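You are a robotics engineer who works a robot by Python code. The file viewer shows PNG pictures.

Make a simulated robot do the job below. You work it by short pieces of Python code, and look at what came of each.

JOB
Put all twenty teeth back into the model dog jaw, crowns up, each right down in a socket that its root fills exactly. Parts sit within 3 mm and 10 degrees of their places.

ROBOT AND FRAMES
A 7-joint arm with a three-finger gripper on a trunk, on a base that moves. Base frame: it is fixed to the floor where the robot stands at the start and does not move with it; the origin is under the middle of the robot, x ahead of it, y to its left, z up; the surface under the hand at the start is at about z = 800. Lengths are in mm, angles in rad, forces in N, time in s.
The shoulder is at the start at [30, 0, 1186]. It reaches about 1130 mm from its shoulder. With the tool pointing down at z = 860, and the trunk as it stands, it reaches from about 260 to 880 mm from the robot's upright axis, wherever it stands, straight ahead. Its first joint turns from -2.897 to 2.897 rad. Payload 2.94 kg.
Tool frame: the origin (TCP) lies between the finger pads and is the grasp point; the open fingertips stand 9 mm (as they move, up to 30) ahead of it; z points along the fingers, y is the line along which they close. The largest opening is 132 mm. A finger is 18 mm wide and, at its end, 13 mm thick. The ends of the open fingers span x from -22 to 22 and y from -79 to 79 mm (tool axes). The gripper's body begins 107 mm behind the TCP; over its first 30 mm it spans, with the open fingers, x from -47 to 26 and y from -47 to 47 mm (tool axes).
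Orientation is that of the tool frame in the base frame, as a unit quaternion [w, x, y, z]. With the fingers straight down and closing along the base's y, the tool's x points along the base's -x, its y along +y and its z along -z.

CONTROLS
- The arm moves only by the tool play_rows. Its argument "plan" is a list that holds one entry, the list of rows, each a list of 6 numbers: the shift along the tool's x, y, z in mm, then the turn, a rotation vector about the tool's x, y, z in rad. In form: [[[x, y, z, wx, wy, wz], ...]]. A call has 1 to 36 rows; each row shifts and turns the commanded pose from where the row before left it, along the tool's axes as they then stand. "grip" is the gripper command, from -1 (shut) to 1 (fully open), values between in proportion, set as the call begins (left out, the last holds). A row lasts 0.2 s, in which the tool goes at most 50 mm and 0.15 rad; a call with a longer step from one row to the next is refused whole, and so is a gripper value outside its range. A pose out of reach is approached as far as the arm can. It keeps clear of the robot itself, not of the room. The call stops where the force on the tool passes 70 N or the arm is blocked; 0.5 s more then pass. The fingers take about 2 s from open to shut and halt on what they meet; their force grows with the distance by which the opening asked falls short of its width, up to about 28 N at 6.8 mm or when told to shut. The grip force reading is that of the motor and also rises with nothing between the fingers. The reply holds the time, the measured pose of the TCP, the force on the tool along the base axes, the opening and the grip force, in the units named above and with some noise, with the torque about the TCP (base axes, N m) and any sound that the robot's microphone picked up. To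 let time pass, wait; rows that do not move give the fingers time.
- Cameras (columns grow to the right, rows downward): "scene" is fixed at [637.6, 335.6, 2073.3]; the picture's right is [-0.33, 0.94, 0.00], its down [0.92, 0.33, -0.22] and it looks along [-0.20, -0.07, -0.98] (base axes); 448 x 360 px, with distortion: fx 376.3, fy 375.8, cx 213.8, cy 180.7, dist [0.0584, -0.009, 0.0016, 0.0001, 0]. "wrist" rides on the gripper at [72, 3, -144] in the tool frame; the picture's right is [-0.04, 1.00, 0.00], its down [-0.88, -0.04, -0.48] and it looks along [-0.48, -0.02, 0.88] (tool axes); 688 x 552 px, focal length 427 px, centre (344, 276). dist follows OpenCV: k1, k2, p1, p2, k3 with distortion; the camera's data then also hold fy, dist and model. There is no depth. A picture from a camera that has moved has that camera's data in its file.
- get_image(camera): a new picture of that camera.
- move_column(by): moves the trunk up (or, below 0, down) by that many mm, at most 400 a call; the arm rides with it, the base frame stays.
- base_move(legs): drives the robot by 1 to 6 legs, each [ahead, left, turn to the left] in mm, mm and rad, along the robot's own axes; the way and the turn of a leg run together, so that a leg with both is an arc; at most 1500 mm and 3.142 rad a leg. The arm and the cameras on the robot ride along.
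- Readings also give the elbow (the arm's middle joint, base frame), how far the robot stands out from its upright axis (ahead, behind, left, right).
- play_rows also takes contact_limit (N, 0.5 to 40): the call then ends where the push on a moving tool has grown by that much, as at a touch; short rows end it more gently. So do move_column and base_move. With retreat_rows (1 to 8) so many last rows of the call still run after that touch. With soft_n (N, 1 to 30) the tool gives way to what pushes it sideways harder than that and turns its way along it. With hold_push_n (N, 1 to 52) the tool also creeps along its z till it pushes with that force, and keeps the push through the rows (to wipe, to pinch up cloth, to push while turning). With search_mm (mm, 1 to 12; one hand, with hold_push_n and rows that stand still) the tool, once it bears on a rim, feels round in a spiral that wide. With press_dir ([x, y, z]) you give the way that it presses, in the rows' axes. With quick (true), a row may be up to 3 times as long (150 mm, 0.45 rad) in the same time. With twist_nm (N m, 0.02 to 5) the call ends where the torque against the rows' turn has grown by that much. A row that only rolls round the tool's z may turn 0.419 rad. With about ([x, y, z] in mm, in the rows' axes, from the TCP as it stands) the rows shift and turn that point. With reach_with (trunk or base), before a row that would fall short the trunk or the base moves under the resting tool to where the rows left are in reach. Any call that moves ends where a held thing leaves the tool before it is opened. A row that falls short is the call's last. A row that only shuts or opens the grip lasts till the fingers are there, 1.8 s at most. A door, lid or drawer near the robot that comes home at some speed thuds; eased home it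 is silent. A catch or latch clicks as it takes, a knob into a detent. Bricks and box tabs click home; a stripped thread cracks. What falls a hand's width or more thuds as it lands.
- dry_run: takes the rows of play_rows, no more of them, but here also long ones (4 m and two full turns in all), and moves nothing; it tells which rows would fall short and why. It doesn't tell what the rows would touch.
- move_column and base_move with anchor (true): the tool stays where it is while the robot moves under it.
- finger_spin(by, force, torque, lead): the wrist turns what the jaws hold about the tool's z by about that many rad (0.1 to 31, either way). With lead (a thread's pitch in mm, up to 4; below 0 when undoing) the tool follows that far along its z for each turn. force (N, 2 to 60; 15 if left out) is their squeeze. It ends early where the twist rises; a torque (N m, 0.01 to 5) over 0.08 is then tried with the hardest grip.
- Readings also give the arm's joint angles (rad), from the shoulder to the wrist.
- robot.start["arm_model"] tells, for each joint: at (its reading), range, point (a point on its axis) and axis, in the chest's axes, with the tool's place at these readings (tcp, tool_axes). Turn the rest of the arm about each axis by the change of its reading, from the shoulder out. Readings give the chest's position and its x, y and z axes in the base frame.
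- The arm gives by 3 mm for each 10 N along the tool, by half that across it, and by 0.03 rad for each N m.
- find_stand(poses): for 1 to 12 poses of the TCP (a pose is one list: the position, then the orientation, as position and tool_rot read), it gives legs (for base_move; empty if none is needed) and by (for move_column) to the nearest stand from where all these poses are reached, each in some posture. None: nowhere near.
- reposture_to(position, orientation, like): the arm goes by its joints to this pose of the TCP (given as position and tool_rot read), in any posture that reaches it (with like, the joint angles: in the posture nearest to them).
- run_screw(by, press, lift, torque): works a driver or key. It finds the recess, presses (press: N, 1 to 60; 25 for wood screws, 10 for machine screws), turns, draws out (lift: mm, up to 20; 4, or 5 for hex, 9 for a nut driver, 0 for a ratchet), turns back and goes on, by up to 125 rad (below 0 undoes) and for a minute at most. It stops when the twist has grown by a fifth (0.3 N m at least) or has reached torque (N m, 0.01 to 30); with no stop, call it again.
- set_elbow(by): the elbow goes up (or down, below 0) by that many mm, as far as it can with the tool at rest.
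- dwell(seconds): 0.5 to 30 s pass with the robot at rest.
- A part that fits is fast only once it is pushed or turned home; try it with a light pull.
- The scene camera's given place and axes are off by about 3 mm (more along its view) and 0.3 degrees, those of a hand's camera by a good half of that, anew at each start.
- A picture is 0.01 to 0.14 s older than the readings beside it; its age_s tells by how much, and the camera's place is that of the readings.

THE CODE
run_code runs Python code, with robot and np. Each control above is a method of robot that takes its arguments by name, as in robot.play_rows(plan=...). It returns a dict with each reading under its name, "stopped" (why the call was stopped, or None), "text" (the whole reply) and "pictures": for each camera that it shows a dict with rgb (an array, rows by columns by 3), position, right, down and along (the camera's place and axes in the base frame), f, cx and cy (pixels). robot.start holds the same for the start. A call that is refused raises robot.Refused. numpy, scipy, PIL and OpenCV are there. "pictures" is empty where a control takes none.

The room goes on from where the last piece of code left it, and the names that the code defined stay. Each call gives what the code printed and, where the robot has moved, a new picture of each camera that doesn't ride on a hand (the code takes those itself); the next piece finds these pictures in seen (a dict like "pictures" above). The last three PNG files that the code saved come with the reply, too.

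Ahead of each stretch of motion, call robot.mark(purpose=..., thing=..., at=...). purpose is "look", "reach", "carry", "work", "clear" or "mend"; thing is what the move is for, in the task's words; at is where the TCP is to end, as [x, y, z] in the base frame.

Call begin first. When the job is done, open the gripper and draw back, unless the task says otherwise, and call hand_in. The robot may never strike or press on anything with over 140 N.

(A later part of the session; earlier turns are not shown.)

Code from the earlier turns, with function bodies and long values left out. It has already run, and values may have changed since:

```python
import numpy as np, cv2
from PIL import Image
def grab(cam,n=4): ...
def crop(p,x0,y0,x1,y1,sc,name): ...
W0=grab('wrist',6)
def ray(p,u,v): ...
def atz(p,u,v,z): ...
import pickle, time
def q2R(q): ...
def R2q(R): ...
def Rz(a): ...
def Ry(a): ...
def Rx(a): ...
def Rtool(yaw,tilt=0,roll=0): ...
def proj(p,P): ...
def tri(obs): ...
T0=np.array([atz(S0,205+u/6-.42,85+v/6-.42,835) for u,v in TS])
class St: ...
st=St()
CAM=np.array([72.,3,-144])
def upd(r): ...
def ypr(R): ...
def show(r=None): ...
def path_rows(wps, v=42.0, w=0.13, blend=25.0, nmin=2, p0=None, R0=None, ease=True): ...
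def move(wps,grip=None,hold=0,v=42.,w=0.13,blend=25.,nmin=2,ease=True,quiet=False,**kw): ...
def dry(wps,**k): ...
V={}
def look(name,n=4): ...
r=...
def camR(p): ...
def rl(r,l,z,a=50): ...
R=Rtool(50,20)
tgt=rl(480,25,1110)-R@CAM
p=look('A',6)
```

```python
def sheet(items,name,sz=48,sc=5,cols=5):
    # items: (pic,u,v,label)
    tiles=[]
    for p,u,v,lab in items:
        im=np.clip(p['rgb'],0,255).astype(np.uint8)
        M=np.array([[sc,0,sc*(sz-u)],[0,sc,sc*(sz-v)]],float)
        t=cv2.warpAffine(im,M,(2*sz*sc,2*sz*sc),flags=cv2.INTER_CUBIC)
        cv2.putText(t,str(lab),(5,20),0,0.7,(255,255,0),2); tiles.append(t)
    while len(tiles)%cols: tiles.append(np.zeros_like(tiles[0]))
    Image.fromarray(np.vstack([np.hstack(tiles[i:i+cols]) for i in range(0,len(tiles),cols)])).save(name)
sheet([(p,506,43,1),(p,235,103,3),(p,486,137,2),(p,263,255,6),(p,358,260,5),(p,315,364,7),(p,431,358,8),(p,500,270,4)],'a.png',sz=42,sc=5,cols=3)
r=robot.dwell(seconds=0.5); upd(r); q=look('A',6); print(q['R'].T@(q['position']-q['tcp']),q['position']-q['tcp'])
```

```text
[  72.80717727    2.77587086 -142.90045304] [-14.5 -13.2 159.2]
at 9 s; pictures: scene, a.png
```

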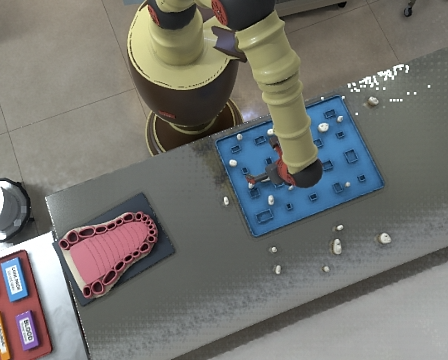

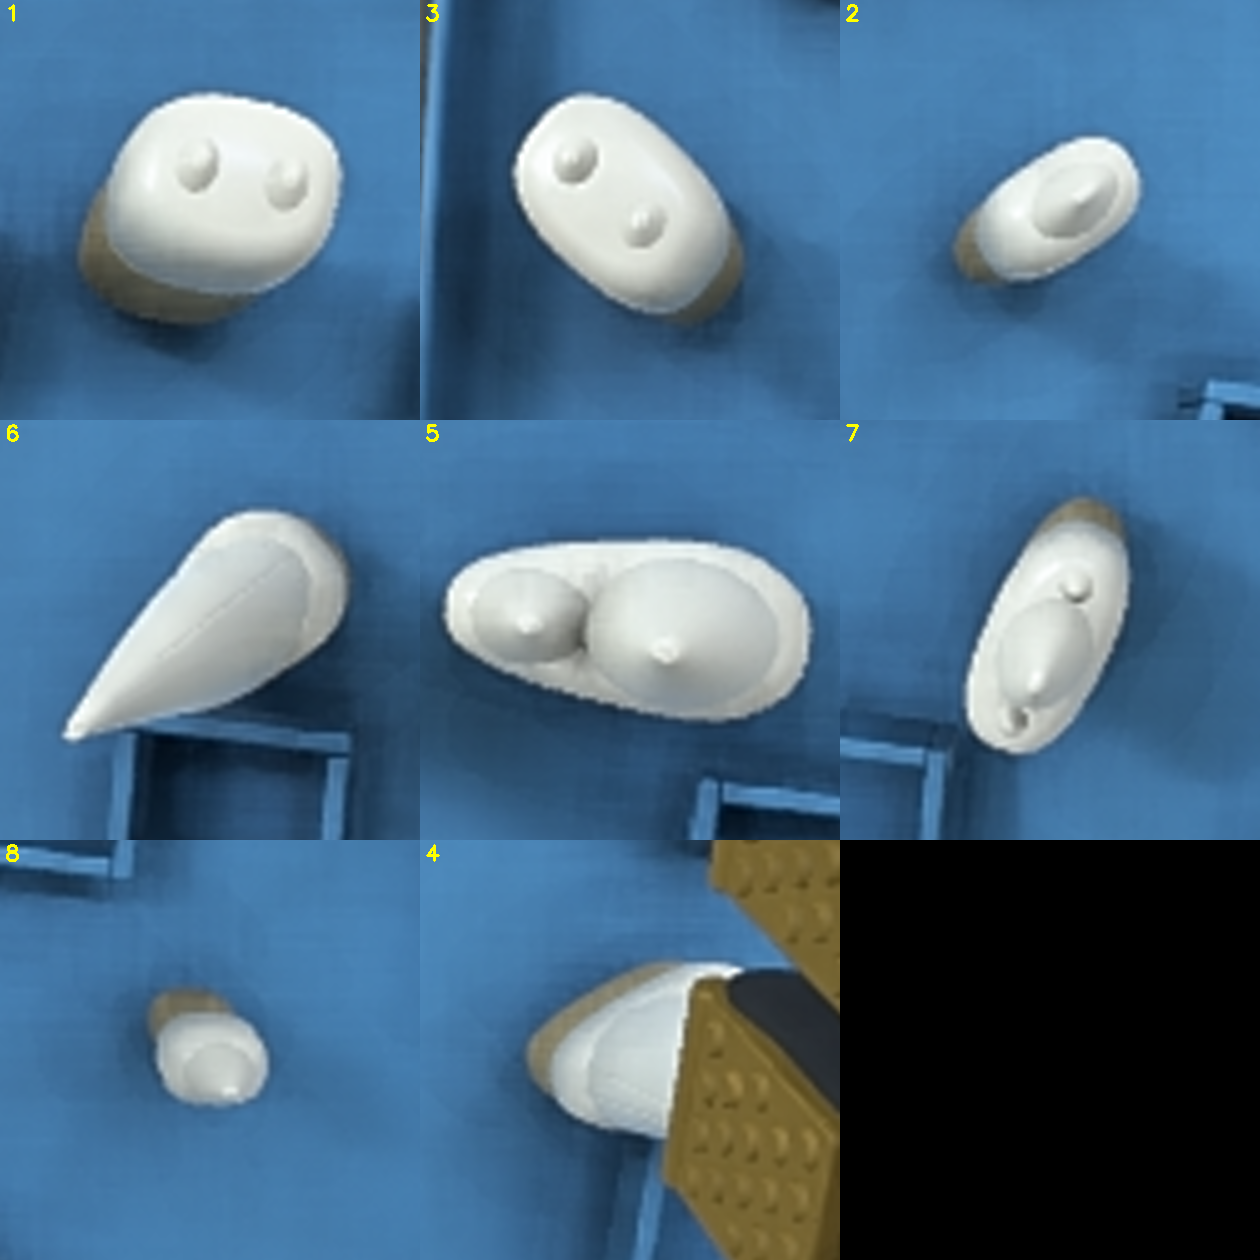

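```python
FM=np.zeros((552,688),np.uint8)
cv2.fillPoly(FM,[np.array([(180,272),(170,236),(135,236),(112,262),(72,270),(68,300),(13,320),(13,355),(0,366),(0,552),(104,530),(90,490),(58,432),(104,380),(117,362),(157,314)]),np.array([(521,188),(565,188),(580,206),(629,213),(632,240),(688,248),(688,552),(543,500),(553,468),(608,450),(578,392),(568,382),(538,337),(505,298),(510,256)]),np.array([(0,535),(108,526),(140,495),(530,485),(688,485),(688,552),(0,552)])],1)
MR=np.mean([V[k]['R'].T@camR(V[k]) for k in V],0); U,_,Vt=np.linalg.svd(MR); MR=U@Vt
def fake(tcp,R):
    C=R@MR; return dict(position=np.array(tcp)+R@CAM,right=C[:,0],down=C[:,1],along=C[:,2],f=427.2,cx=344.,cy=276.)
def vis(p,idx=range(20)):
    out=[]
    for i in idx:
        pts=np.array([[T0[i][0]+a,T0[i][1]+b,z] for a in(-14,14) for b in(-14,14) for z in(800,850)])
        uv=proj(p,pts).round().astype(int)
        if (uv[:,0]>=0).all() and (uv[:,0]<688).all() and (uv[:,1]>=0).all() and (uv[:,1]<552).all() and not FM[uv[:,1],uv[:,0]].any():
            d=T0[i]-p['position']; out.append((i,int(np.linalg.norm(d)),int(np.degrees(np.arccos(-d[2]/np.linalg.norm(d))))))
    return out
for yaw,tilt,c in [(50,0,rl(640,20,1080)),(50,0,rl(660,20,1090)),(50,0,rl(600,20,1090)),(50,0,rl(700,30,1090)),(70,0,rl(640,130,1090)),(80,0,rl(600,130,1090)),(140,0,rl(470,220,1080)),(120,0,rl(470,230,1080)),(130,0,rl(500,150,1080)),(110,0,rl(480,170,1100)),(50,0,rl(440,380,1080))]:
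    R=Rtool(yaw,tilt); t=c-R@CAM; print(yaw,t.round(),np.hypot(*t[:2]).round(),vis(fake(t,R)))
```

```text
50 [445. 556. 936.] 712.0 [(14, 277, 27), (17, 312, 38), (18, 326, 41)]
50 [457. 572. 946.] 732.0 [(14, 281, 24), (17, 309, 34), (18, 321, 37)]
50 [419. 526. 946.] 672.0 [(15, 336, 40), (17, 343, 42), (18, 361, 45)]
50 [476. 609. 946.] 772.0 [(14, 278, 23), (17, 288, 27), (18, 299, 31)]
70 [339. 640. 946.] 725.0 [(9, 281, 24), (16, 286, 27), (17, 311, 35), (19, 363, 45)]
80 [302. 614. 946.] 684.0 [(9, 287, 27), (16, 306, 33), (19, 389, 49)]
140 [ 80. 550. 936.] 556.0 [(10, 255, 16), (11, 280, 29), (13, 366, 48)]
120 [ 93. 572. 936.] 579.0 [(9, 314, 38), (10, 252, 14), (11, 275, 27), (13, 359, 46)]
130 [163. 537. 936.] 561.0 [(10, 285, 30), (11, 322, 40)]
110 [157. 546. 956.] 568.0 [(10, 291, 24)]
50 [ 40. 635. 936.] 636.0 [(9, 359, 47), (10, 261, 20), (11, 246, 7), (13, 270, 25)]
at 9 s; pictures: none, as the robot has not moved
```

```python
rng=np.random.default_rng(0)
def search(idx,cen,N=6000,yr=(10,130)):
    res=[]
    for _ in range(N):
        yaw=rng.uniform(*yr); tilt=rng.uniform(-5,20); c=np.array([cen[0]+rng.uniform(-200,200),cen[1]+rng.uniform(-200,200),rng.uniform(1050,1130)])
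        R=Rtool(yaw,tilt); t=c-R@CAM; wr=t-268*R[:,2]
        if np.hypot(*wr[:2])>850 or np.hypot(*wr[:2])<330: continue
        v=vis(fake(t,R),idx); res.append((sum(1+100/d for _,d,_ in v),yaw,tilt,t,v))
    res.sort(key=lambda x:-x[0])
    for x in res[:4]: print(round(x[0],2),round(x[1]),round(x[2]),x[3].round(),x[4])
search([14,15,16,17,18,19,9],(450,600)); print()
search([9,10,11,13,4,19],(100,580)); print()
```

```text
8.89 56 -3 [341. 605. 987.] [(14, 374, 38), (15, 410, 44), (16, 337, 30), (17, 362, 36), (18, 397, 42), (19, 416, 45), (9, 323, 25)]
7.9 80 10 [429. 617. 956.] [(14, 304, 25), (15, 323, 31), (16, 296, 22), (17, 300, 23), (18, 313, 28), (19, 376, 43)]
7.89 73 0 [445. 578. 947.] [(14, 277, 22), (15, 303, 32), (16, 309, 33), (17, 313, 35), (18, 322, 37), (19, 408, 51)]
7.84 89 7 [462. 595. 967.] [(14, 294, 15), (15, 309, 23), (16, 324, 29), (17, 320, 27), (18, 321, 28), (19, 411, 46)]

6.6 53 -3 [ 69. 572. 959.] [(9, 378, 45), (10, 270, 12), (11, 273, 15), (13, 324, 35), (4, 342, 39)]
6.56 48 6 [ 93. 619. 971.] [(9, 353, 35), (10, 290, 9), (11, 288, 6), (13, 329, 29), (4, 353, 35)]
6.55 55 14 [113. 624. 968.] [(9, 333, 29), (10, 297, 12), (11, 298, 13), (13, 344, 32), (4, 344, 32)]
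6.54 21 -2 [ 20. 553. 955.] [(9, 416, 51), (10, 289, 25), (11, 277, 19), (13, 299, 29), (4, 391, 48)]
at 9 s; pictures: none, as the robot has not moved
```

```python
def settle(name=None,n=6):
    r=robot.dwell(seconds=1.0); upd(r)
    if name: return look(name,n)
R=Rtool(73,0); tgt=np.array([445,578,947.])
robot.mark(purpose='look',thing='teeth on the table',at=[float(x) for x in tgt])
move([(tgt,R)]); p=settle('B'); print(p['R'].T@(p['position']-p['tcp']),p['position']-p['tcp']); show()
crop(p,0,0,688,552,2,'a.png');
sheet([(p,*proj(p,T0[i]-[0,0,10])[0],i) for i in range(14,20)],'b.png',sz=42,sc=5,cols=3)
```

```text
t 11.2 pos [444.7, 576.9, 947.0] ypr [ 7.307e+01  3.200e-01 -5.000e-02] F [-0.3, -0.3, 0.0] op 131.9 gf 0.0 stopped None
[  71.60831592    3.69296782 -143.80184658] [-24.4 -67.  144. ]
t 12.2 pos [444.5, 576.8, 946.8] ypr [ 7.301e+01  1.600e-01 -2.000e-02] F [0.1, -0.5, 0.4] op 131.9 gf 0.1 stopped None
at 12 s; pictures: scene, a.png, b.png
```

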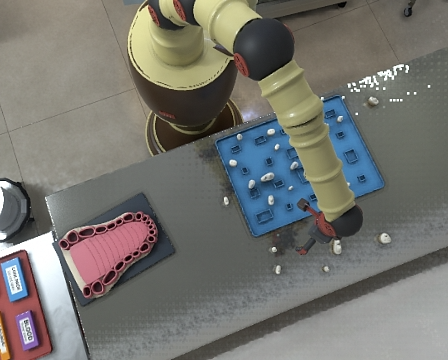

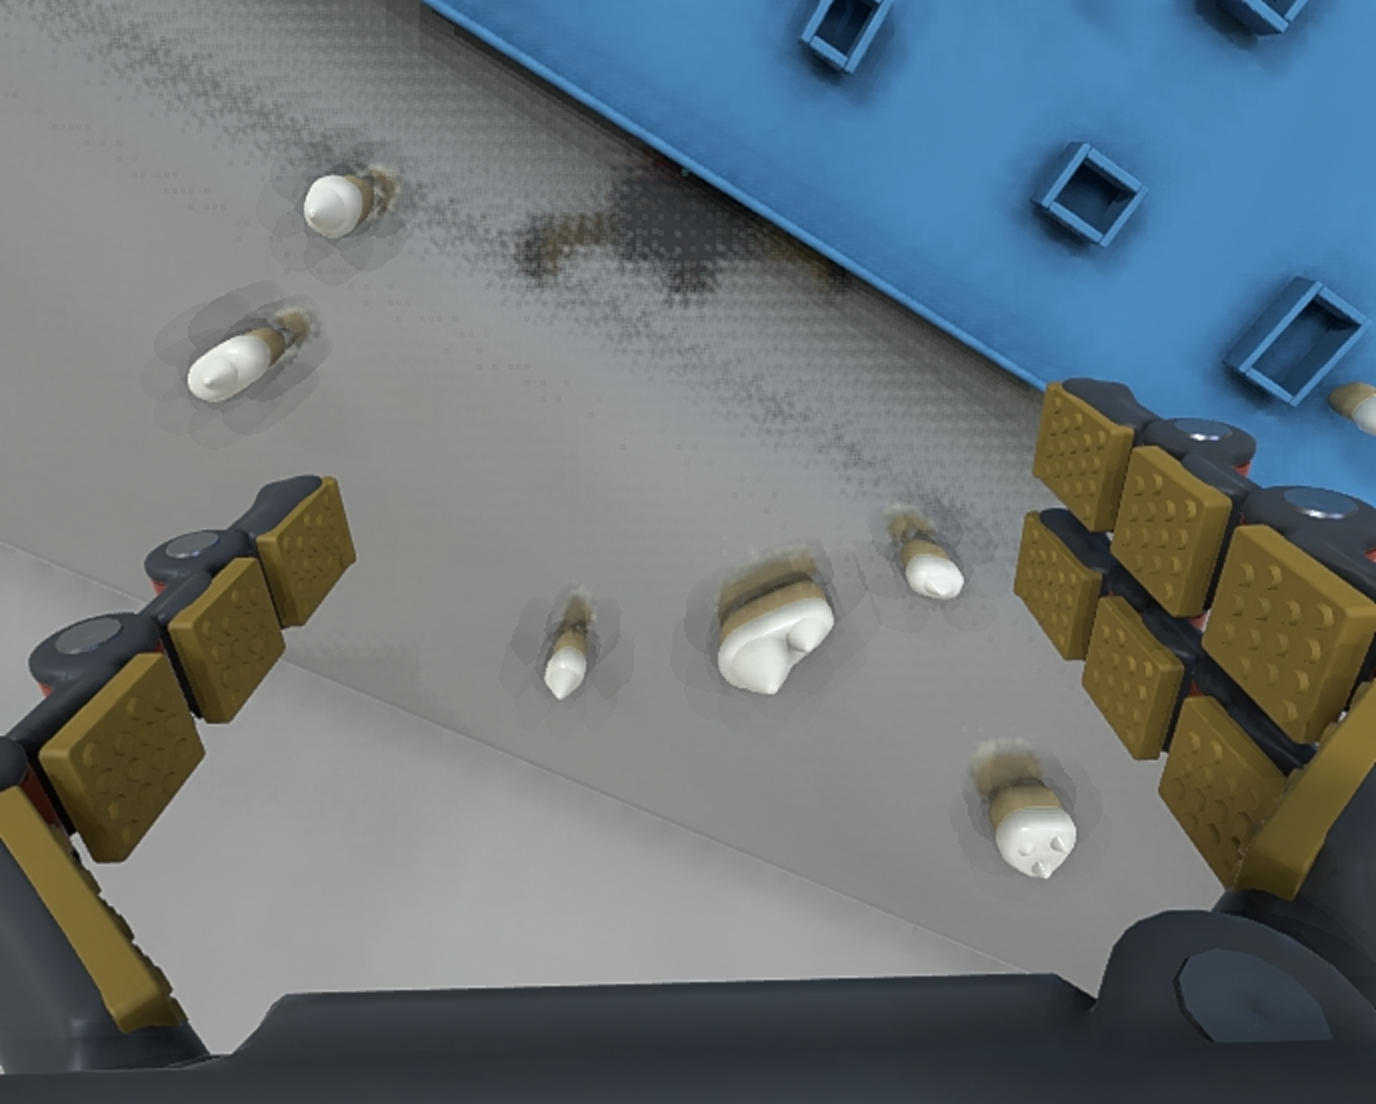

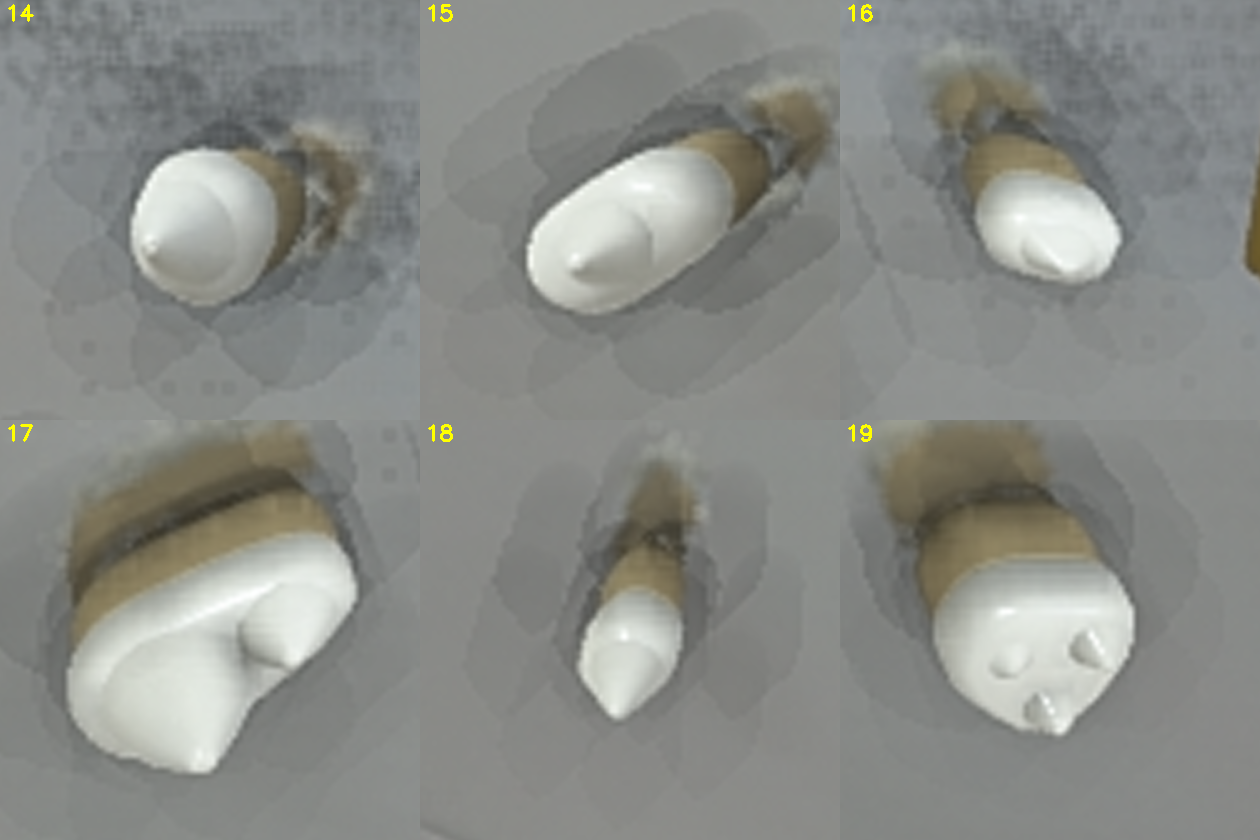

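```python
R=Rtool(53,0); tgt=np.array([75,578,959.])
robot.mark(purpose='look',thing='teeth on the tray',at=[float(x) for x in tgt])
move([(tgt,R)]); p=settle('C'); print(p['R'].T@(p['position']-p['tcp']),p['position']-p['tcp']); show()
crop(p,0,0,688,552,2,'a.png');
sheet([(p,*proj(p,T0[i]-[0,0,10])[0],i) for i in (2,4,9,10,11,13)],'b.png',sz=42,sc=5,cols=3)
```

```text
t 14.5 pos [99.0, 577.8, 957.3] ypr [54.41  0.26 -0.25] F [-0.1, -0.1, -0.1] op 131.9 gf 0.1 stopped None
[  72.70210632    3.08345748 -143.25629489] [-44.7 -56.3 143.7]
t 15.5 pos [98.8, 577.6, 957.3] ypr [54.41  0.36 -0.2 ] F [-0.2, 0.1, 0.0] op 131.9 gf 0.0 stopped None
at 16 s; pictures: scene, a.png, b.png
```

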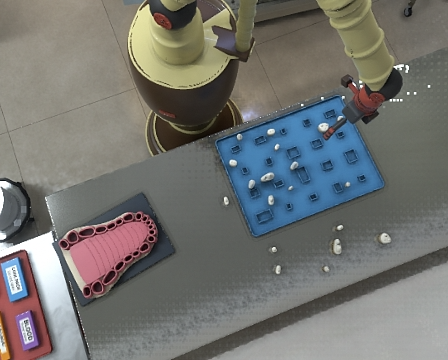

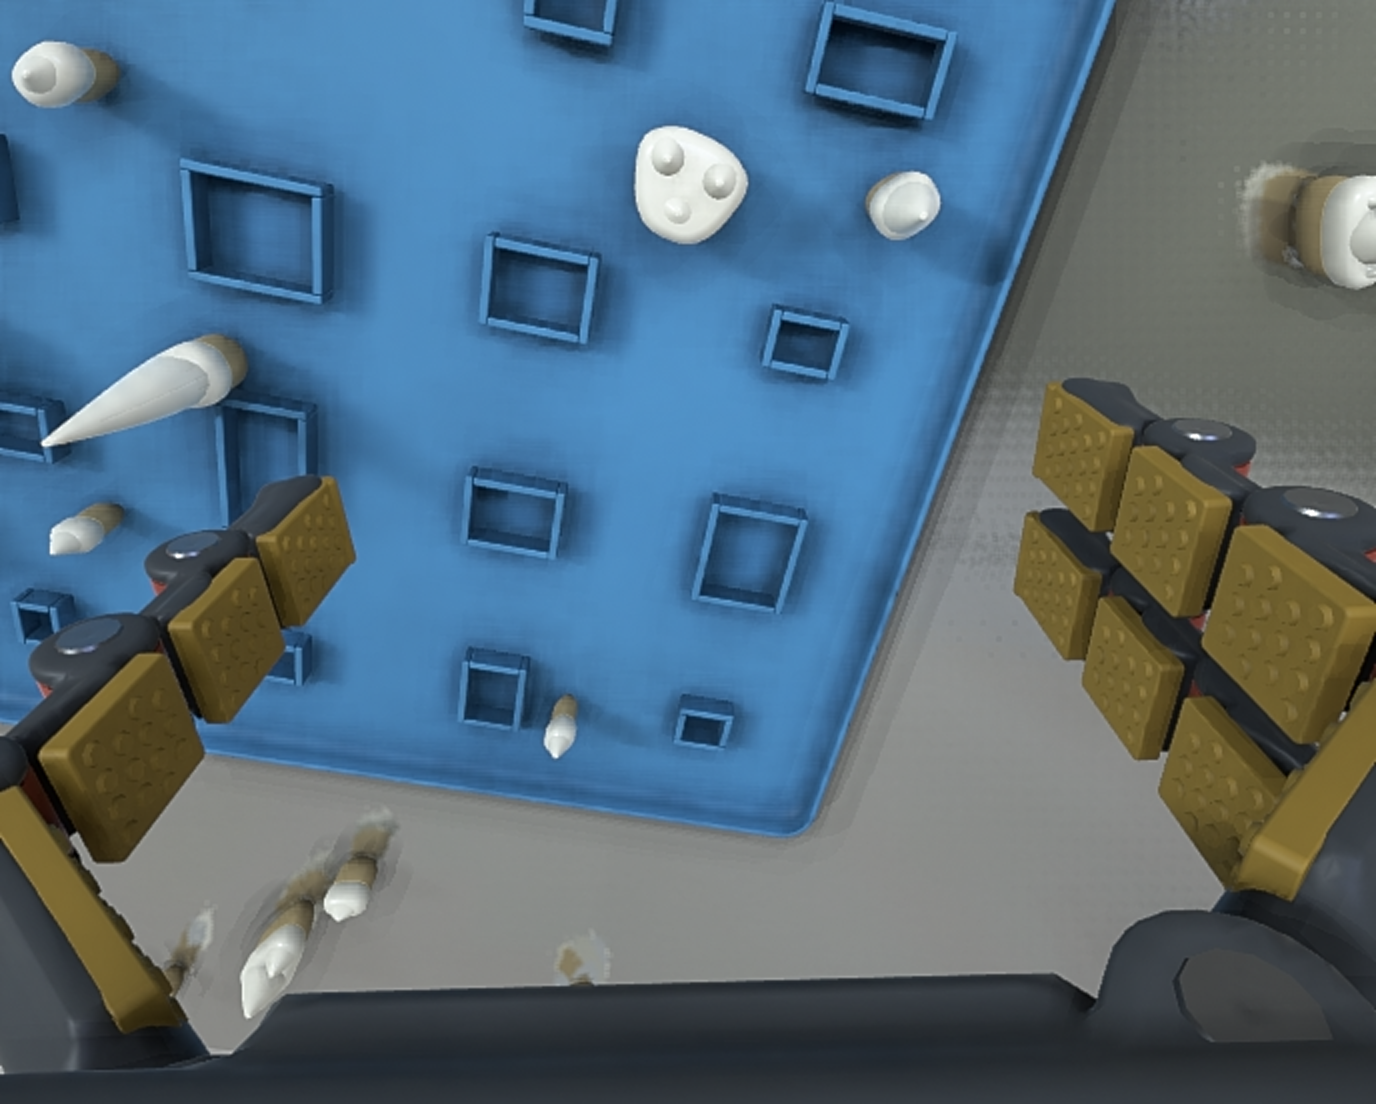

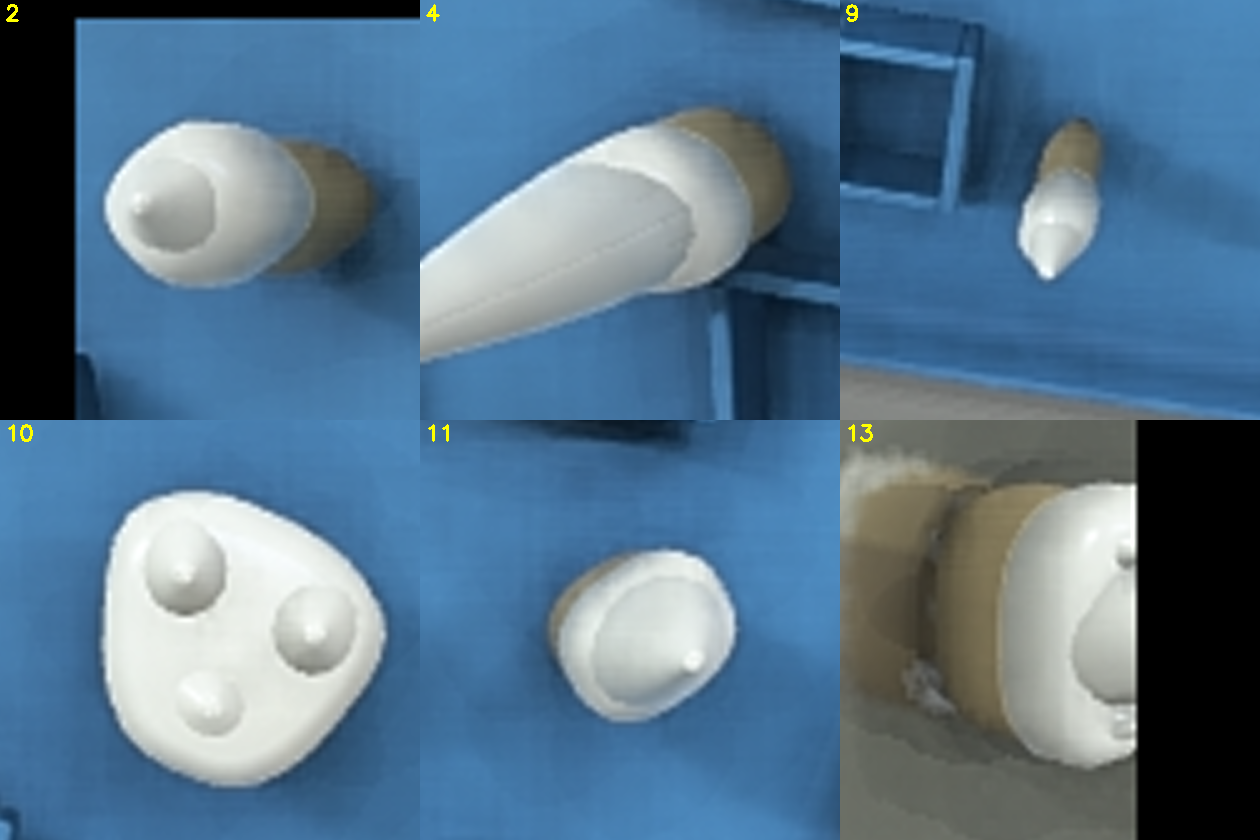

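```python
print(st.r['text']); print(st.log[-2])
print(robot.dry_run(plan=[[[0,0,0,0,0,0]]])['text'])
st.p=st.mp.copy(); st.R=st.mR.copy()
for i in (13,11,0,19,18):
    print(i); dry([(T0[i]+[0,0,25],Rtool(60))])
```

```text
t: 15.5
position: [98.8, 577.6, 957.3]
tool_rot: [-0.002, -0.457, 0.889, -0.003]
wrist_force: [-0.2, 0.1, 0.0]
mean force: [0.19, -0.29, -0.01]
ft_torque: [-0.03, 0.0, -0.01]
opening: 131.9
grasp_force: 0.0
joint angles: [-1.452, 0.354, 0.492, 1.578, 0.002, 0.716, 0.501]
elbow: [62.5, 270.5, 1513.4]
trunk travel left (down, up): [-250.0, 290.0]
robot x, y, heading: [-4.8, -2.4, 0.002]
stands out: [270.0, 270.0, 644.0, 270.0]
chest position: [0.8, 4.4, 1184.5]
chest axes: [[1.0, 0.0, -0.001], [0.0, 1.0, -0.0054], [0.001, 0.0054, 1.0]]
{'stopped': None, 't': 14.5, 'position': [99.0, 577.8, 957.3], 'tool_rot': [-0.001, -0.457, 0.889, -0.003], 'wrist_force': [-0.1, -0.1, -0.1], 'ft_torque': [-0.01, 0.01, 0.02], 'opening': 131.9, 'grasp_force': 0.1, 'joint angles': [-1.454, 0.354, 0.492, 1.578, -0.002, 0.716, 0.506], 'elbow': [62.5, 270.5, 1513.4], 'out of reach, approached as far as the arm can': "row 9 (row 9: the arm would meet the robot's body; short by 5.0 mm and 0.0 rad)", "joints allow a turn about the tool's z of": [2.443, -3.491], 'trunk travel left (down, up)': [-250.0, 290.0], 'robot x, y, heading': [-4.8, -2.4, 0.002], 'stands out': [270.0, 270.0, 644.0, 270.0], 'chest position': [1.3, 4.5, 1184.5], 'chest axes': [[1.0, 0.0, -0.0014], [0.0, 1.0, -0.0055], [0.0014, 0.0055, 1.0]]}
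every row is in reach
13
would fall short: row 1, 2, 3, 4, 5, 6, 7 (row 1: the arm would meet the robot's body; short by 14.0 mm and 0.0 rad; no clear posture reaches the last pose from here; it does with the base -200.0 mm ahead and 0.0 to the left and the trunk moved by -150.0; with reach_with the robot looks for a place from which the rows are in reach)
11
would fall short: row 1, 2, 3, 4 (row 1: the arm would meet the robot's body; short by 14.0 mm and 0.017 rad; no clear posture reaches the last pose from here; it does with the base -71.0 mm ahead and 71.0 to the left; it does with the tool turned by [-0.14, 0.506, 0.0] rad about the base axes; with reach_with the robot looks for a place from which the rows are in reach)
0
every row is in reach
19
would fall short: row 10, 11 (row 10: the arm is stretched; short by 11.0 mm and 0.0 rad; no clear posture reaches the last pose from here; it does with the base 71.0 mm ahead and 71.0 to the left; it does with the tool turned by [0.506, 0.14, 0.0] rad about the base axes; with reach_with the robot looks for a place from which the rows are in reach)
18
every row is in reach
at 16 s; pictures: scene
```

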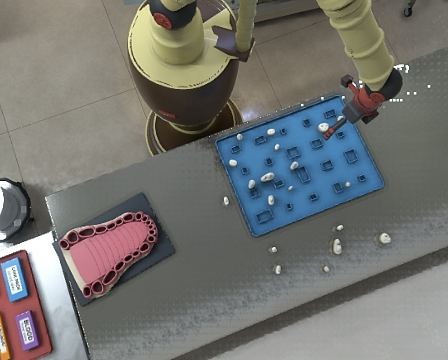

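```python
def ortho(p,c,ang,z,w,h,res):
    # top view; picture's down = direction ang (deg), right = ang+90
    a=np.radians(ang); dn=np.array([np.cos(a),np.sin(a)]); rt=np.array([-np.sin(a),np.cos(a)])
    U,Vv=np.meshgrid((np.arange(int(w/res))+.5)*res-w/2,(np.arange(int(h/res))+.5)*res-h/2)
    XY=np.array(c[:2])+U[...,None]*rt+Vv[...,None]*dn
    uv=proj(p,np.c_[XY.reshape(-1,2),np.full(U.size,z)]).reshape(*U.shape,2).astype(np.float32)
    return cv2.remap(p['rgb'],uv[...,0],uv[...,1],cv2.INTER_CUBIC)
J1=V['J1']
# rough rim centres picked in the 2x picture of J1
px={'I1':[(647,70),(699,67)],'I2':[(592,86),(754,76)],'I3':[(542,131),(813,112)],'C':[(507,236),(856,211)],'P1':[(503,331),(874,308)],'P2':[(505,418),(878,395)],'P3':[(491,526),(905,502)],'P4':[(457,658),(955,633)],'M1':[(433,801),(991,774)],'M2':[(456,900),(985,876)]}
for k,(a,b) in px.items():
    A=atz(J1,a[0]/2-.25,a[1]/2-.25,838);B=atz(J1,b[0]/2-.25,b[1]/2-.25,838); d=B-A
    print(k,A[:2].round(1),B[:2].round(1),((A+B)/2)[:2].round(1),np.linalg.norm(d).round(1),np.degrees(np.arctan2(d[1],d[0])).round(1))
ims=[ortho(V[k],(692,12),-42.5,838,240,320,0.3) for k in('J1','W0')]
Image.fromarray(np.clip(np.hstack(ims),0,255).astype(np.uint8)).save('a.png')
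g=[im.mean(2) for im in ims]
Image.fromarray(np.clip(np.dstack([g[0],g[1],g[1]])*1.4,0,255).astype(np.uint8)).save('b.png')
```

```text
I1 [581.9  89.4] [593.  102.1] [587.5  95.7] 16.9 48.6
I2 [573.   73.1] [607.7 112.7] [590.3  92.9] 52.7 48.8
I3 [572.   51.3] [629.5 118.2] [600.7  84.7] 88.2 49.3
C [588.6  19.3] [662.2 105.8] [625.4  62.6] 113.6 49.6
P1 [609.9  -3.2] [688.8  88.2] [649.4  42.5] 120.7 49.2
P2 [630.8 -22.4] [709.9  69.6] [670.4  23.6] 121.4 49.3
P3 [652.9 -50.2] [740.9  51.8] [696.9   0.8] 134.7 49.2
P4 [676.2 -88.3] [782.5  34. ] [729.3 -27.2] 162.0 49.0
M1 [ 704.4 -126.6] [823.2  10.7] [763.8 -57.9] 181.6 49.1
M2 [ 732.9 -143.6] [845.6 -13.5] [789.2 -78.6] 172.1 49.1
at 16 s; pictures: a.png, b.png
```

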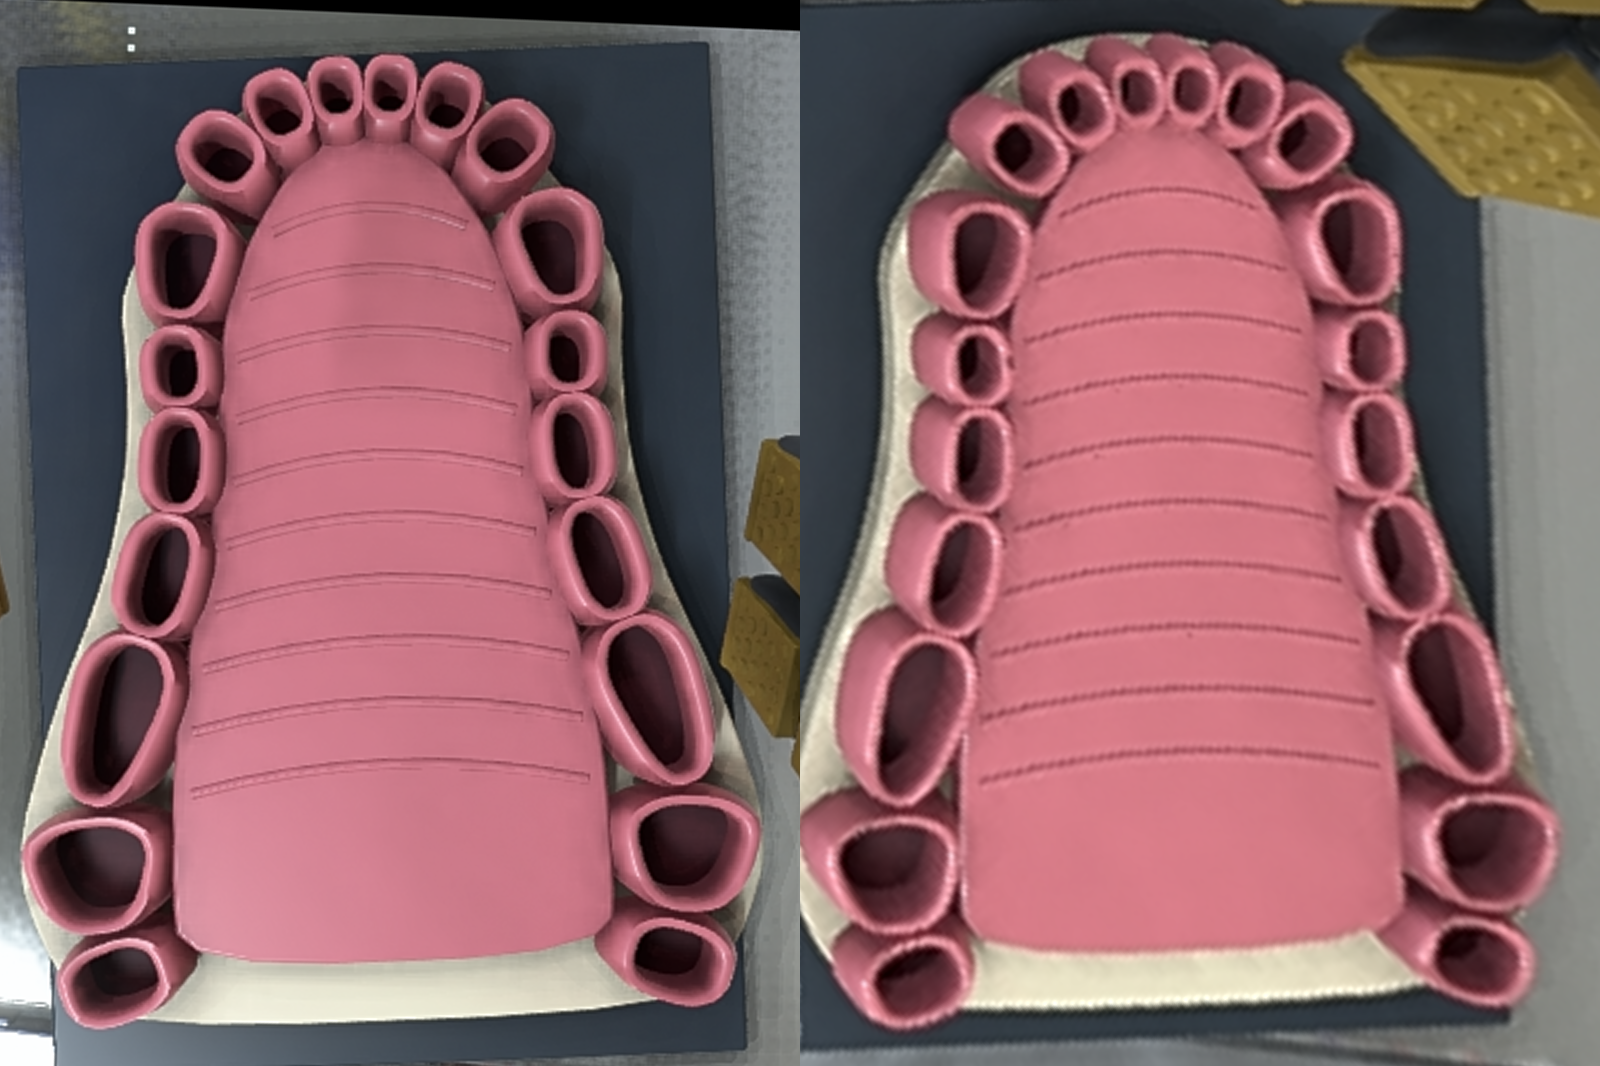

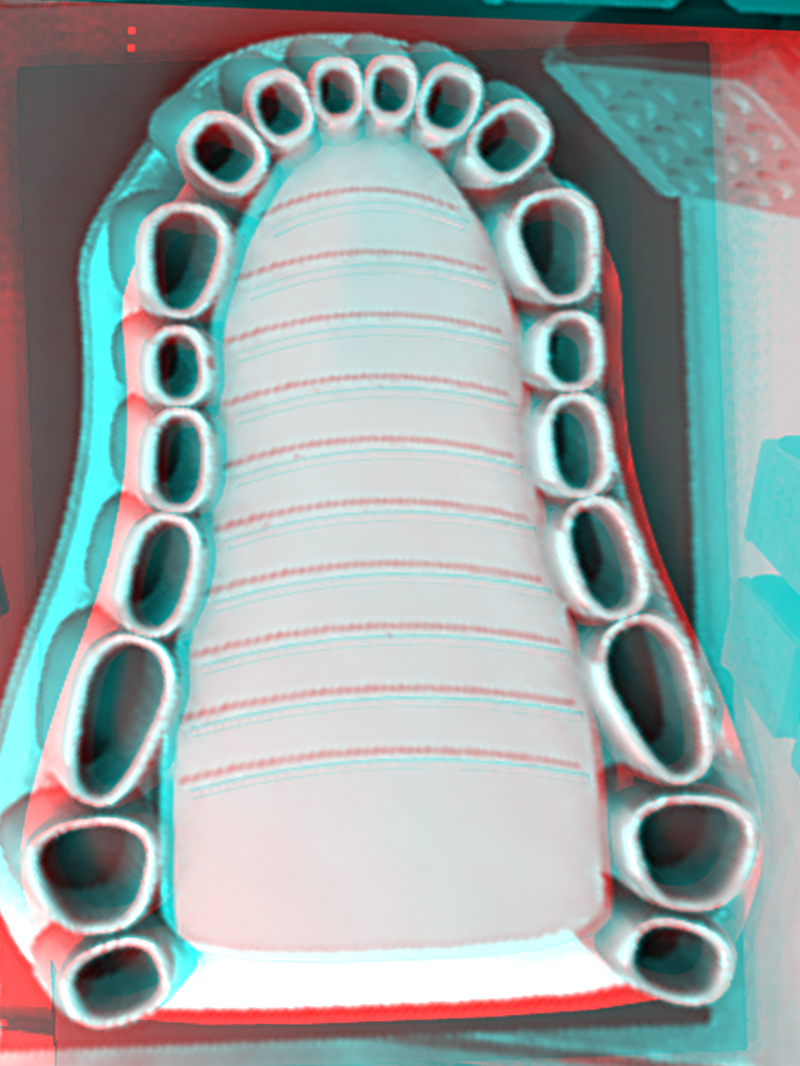

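```python
JA=-40.85; JO=np.array([692.0,5.2]); ZR=838.
def j2w(uw,JO=None,JA=None):
    JO=globals()['JO'] if JO is None else JO; JA=globals()['JA'] if JA is None else JA
    a=np.radians(JA); uw=np.asarray(uw,float); return JO+uw[...,:1]*np.array([-np.sin(a),np.cos(a)])+uw[...,1:2]*np.array([np.cos(a),np.sin(a)])
def w2j(xy):
    a=np.radians(JA); d=np.asarray(xy,float)[...,:2]-JO; return np.stack([d@np.array([-np.sin(a),np.cos(a)]),d@np.array([np.cos(a),np.sin(a)])],-1)
SC={}
for k,(a,b) in px.items():
    A=w2j(atz(J1,a[0]/2-.25,a[1]/2-.25,838));B=w2j(atz(J1,b[0]/2-.25,b[1]/2-.25,838)); SC[k]=np.array([(B[0]-A[0])/2,(A[1]+B[1])/2]); print(k,A.round(1),B.round(1))
def socktile(p,k,side,sz=60,res=0.15,z=838):
    c=j2w(SC[k]*[side,1]); t=ortho(p,c,JA,z,sz,sz,res)
    if side<0: t=t[:,::-1]
    return np.ascontiguousarray(np.clip(t*1.15,0,255).astype(np.uint8))
def grid(t,sz,res,step=5):
    n=t.shape[0]
    for m in np.arange(-(sz//2//step)*step,sz/2,step):
        for l in np.arange(-(sz//2//step)*step,sz/2,step):
            cv2.circle(t,(int(n/2+m/res),int(n/2+l/res)),1,(0,255,0) if (m or l) else (255,255,0),-1)
    return t
rows=[np.hstack([grid(socktile(p,k,s,36,0.12),36,.12) for k in ('I1','I2','I3','P1','P2')]) for p,s in ((J1,1),(J1,-1),(W0,1),(W0,-1))]
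Image.fromarray(np.vstack(rows)).save('a.png')
rows=[np.hstack([grid(socktile(p,k,s,56,0.186),56,.186) for k in ('C','P3','P4','M1','M2')]) for p,s in ((J1,1),(J1,-1),(W0,1),(W0,-1))]
Image.fromarray(np.vstack(rows)).save('b.png')
```

```text
I1 [  -8.4 -138.4] [   8.6 -138.2]
I2 [ -26.5 -134.4] [  26.2 -134.1]
I3 [ -43.6 -120.9] [  44.6 -121.2]
C [-57.  -87.5] [ 56.6 -88.3]
P1 [-60.  -56.6] [ 60.7 -56.7]
P2 [-60.9 -28.2] [ 60.5 -28.6]
P3 [-67.5   6.7] [67.2  6.5]
P4 [-81.1  49.2] [80.9 49.6]
M1 [-91.6  95.5] [90.  95.6]
M2 [-85.8 128.3] [ 86.3 128.4]
at 16 s; pictures: a.png, b.png
```

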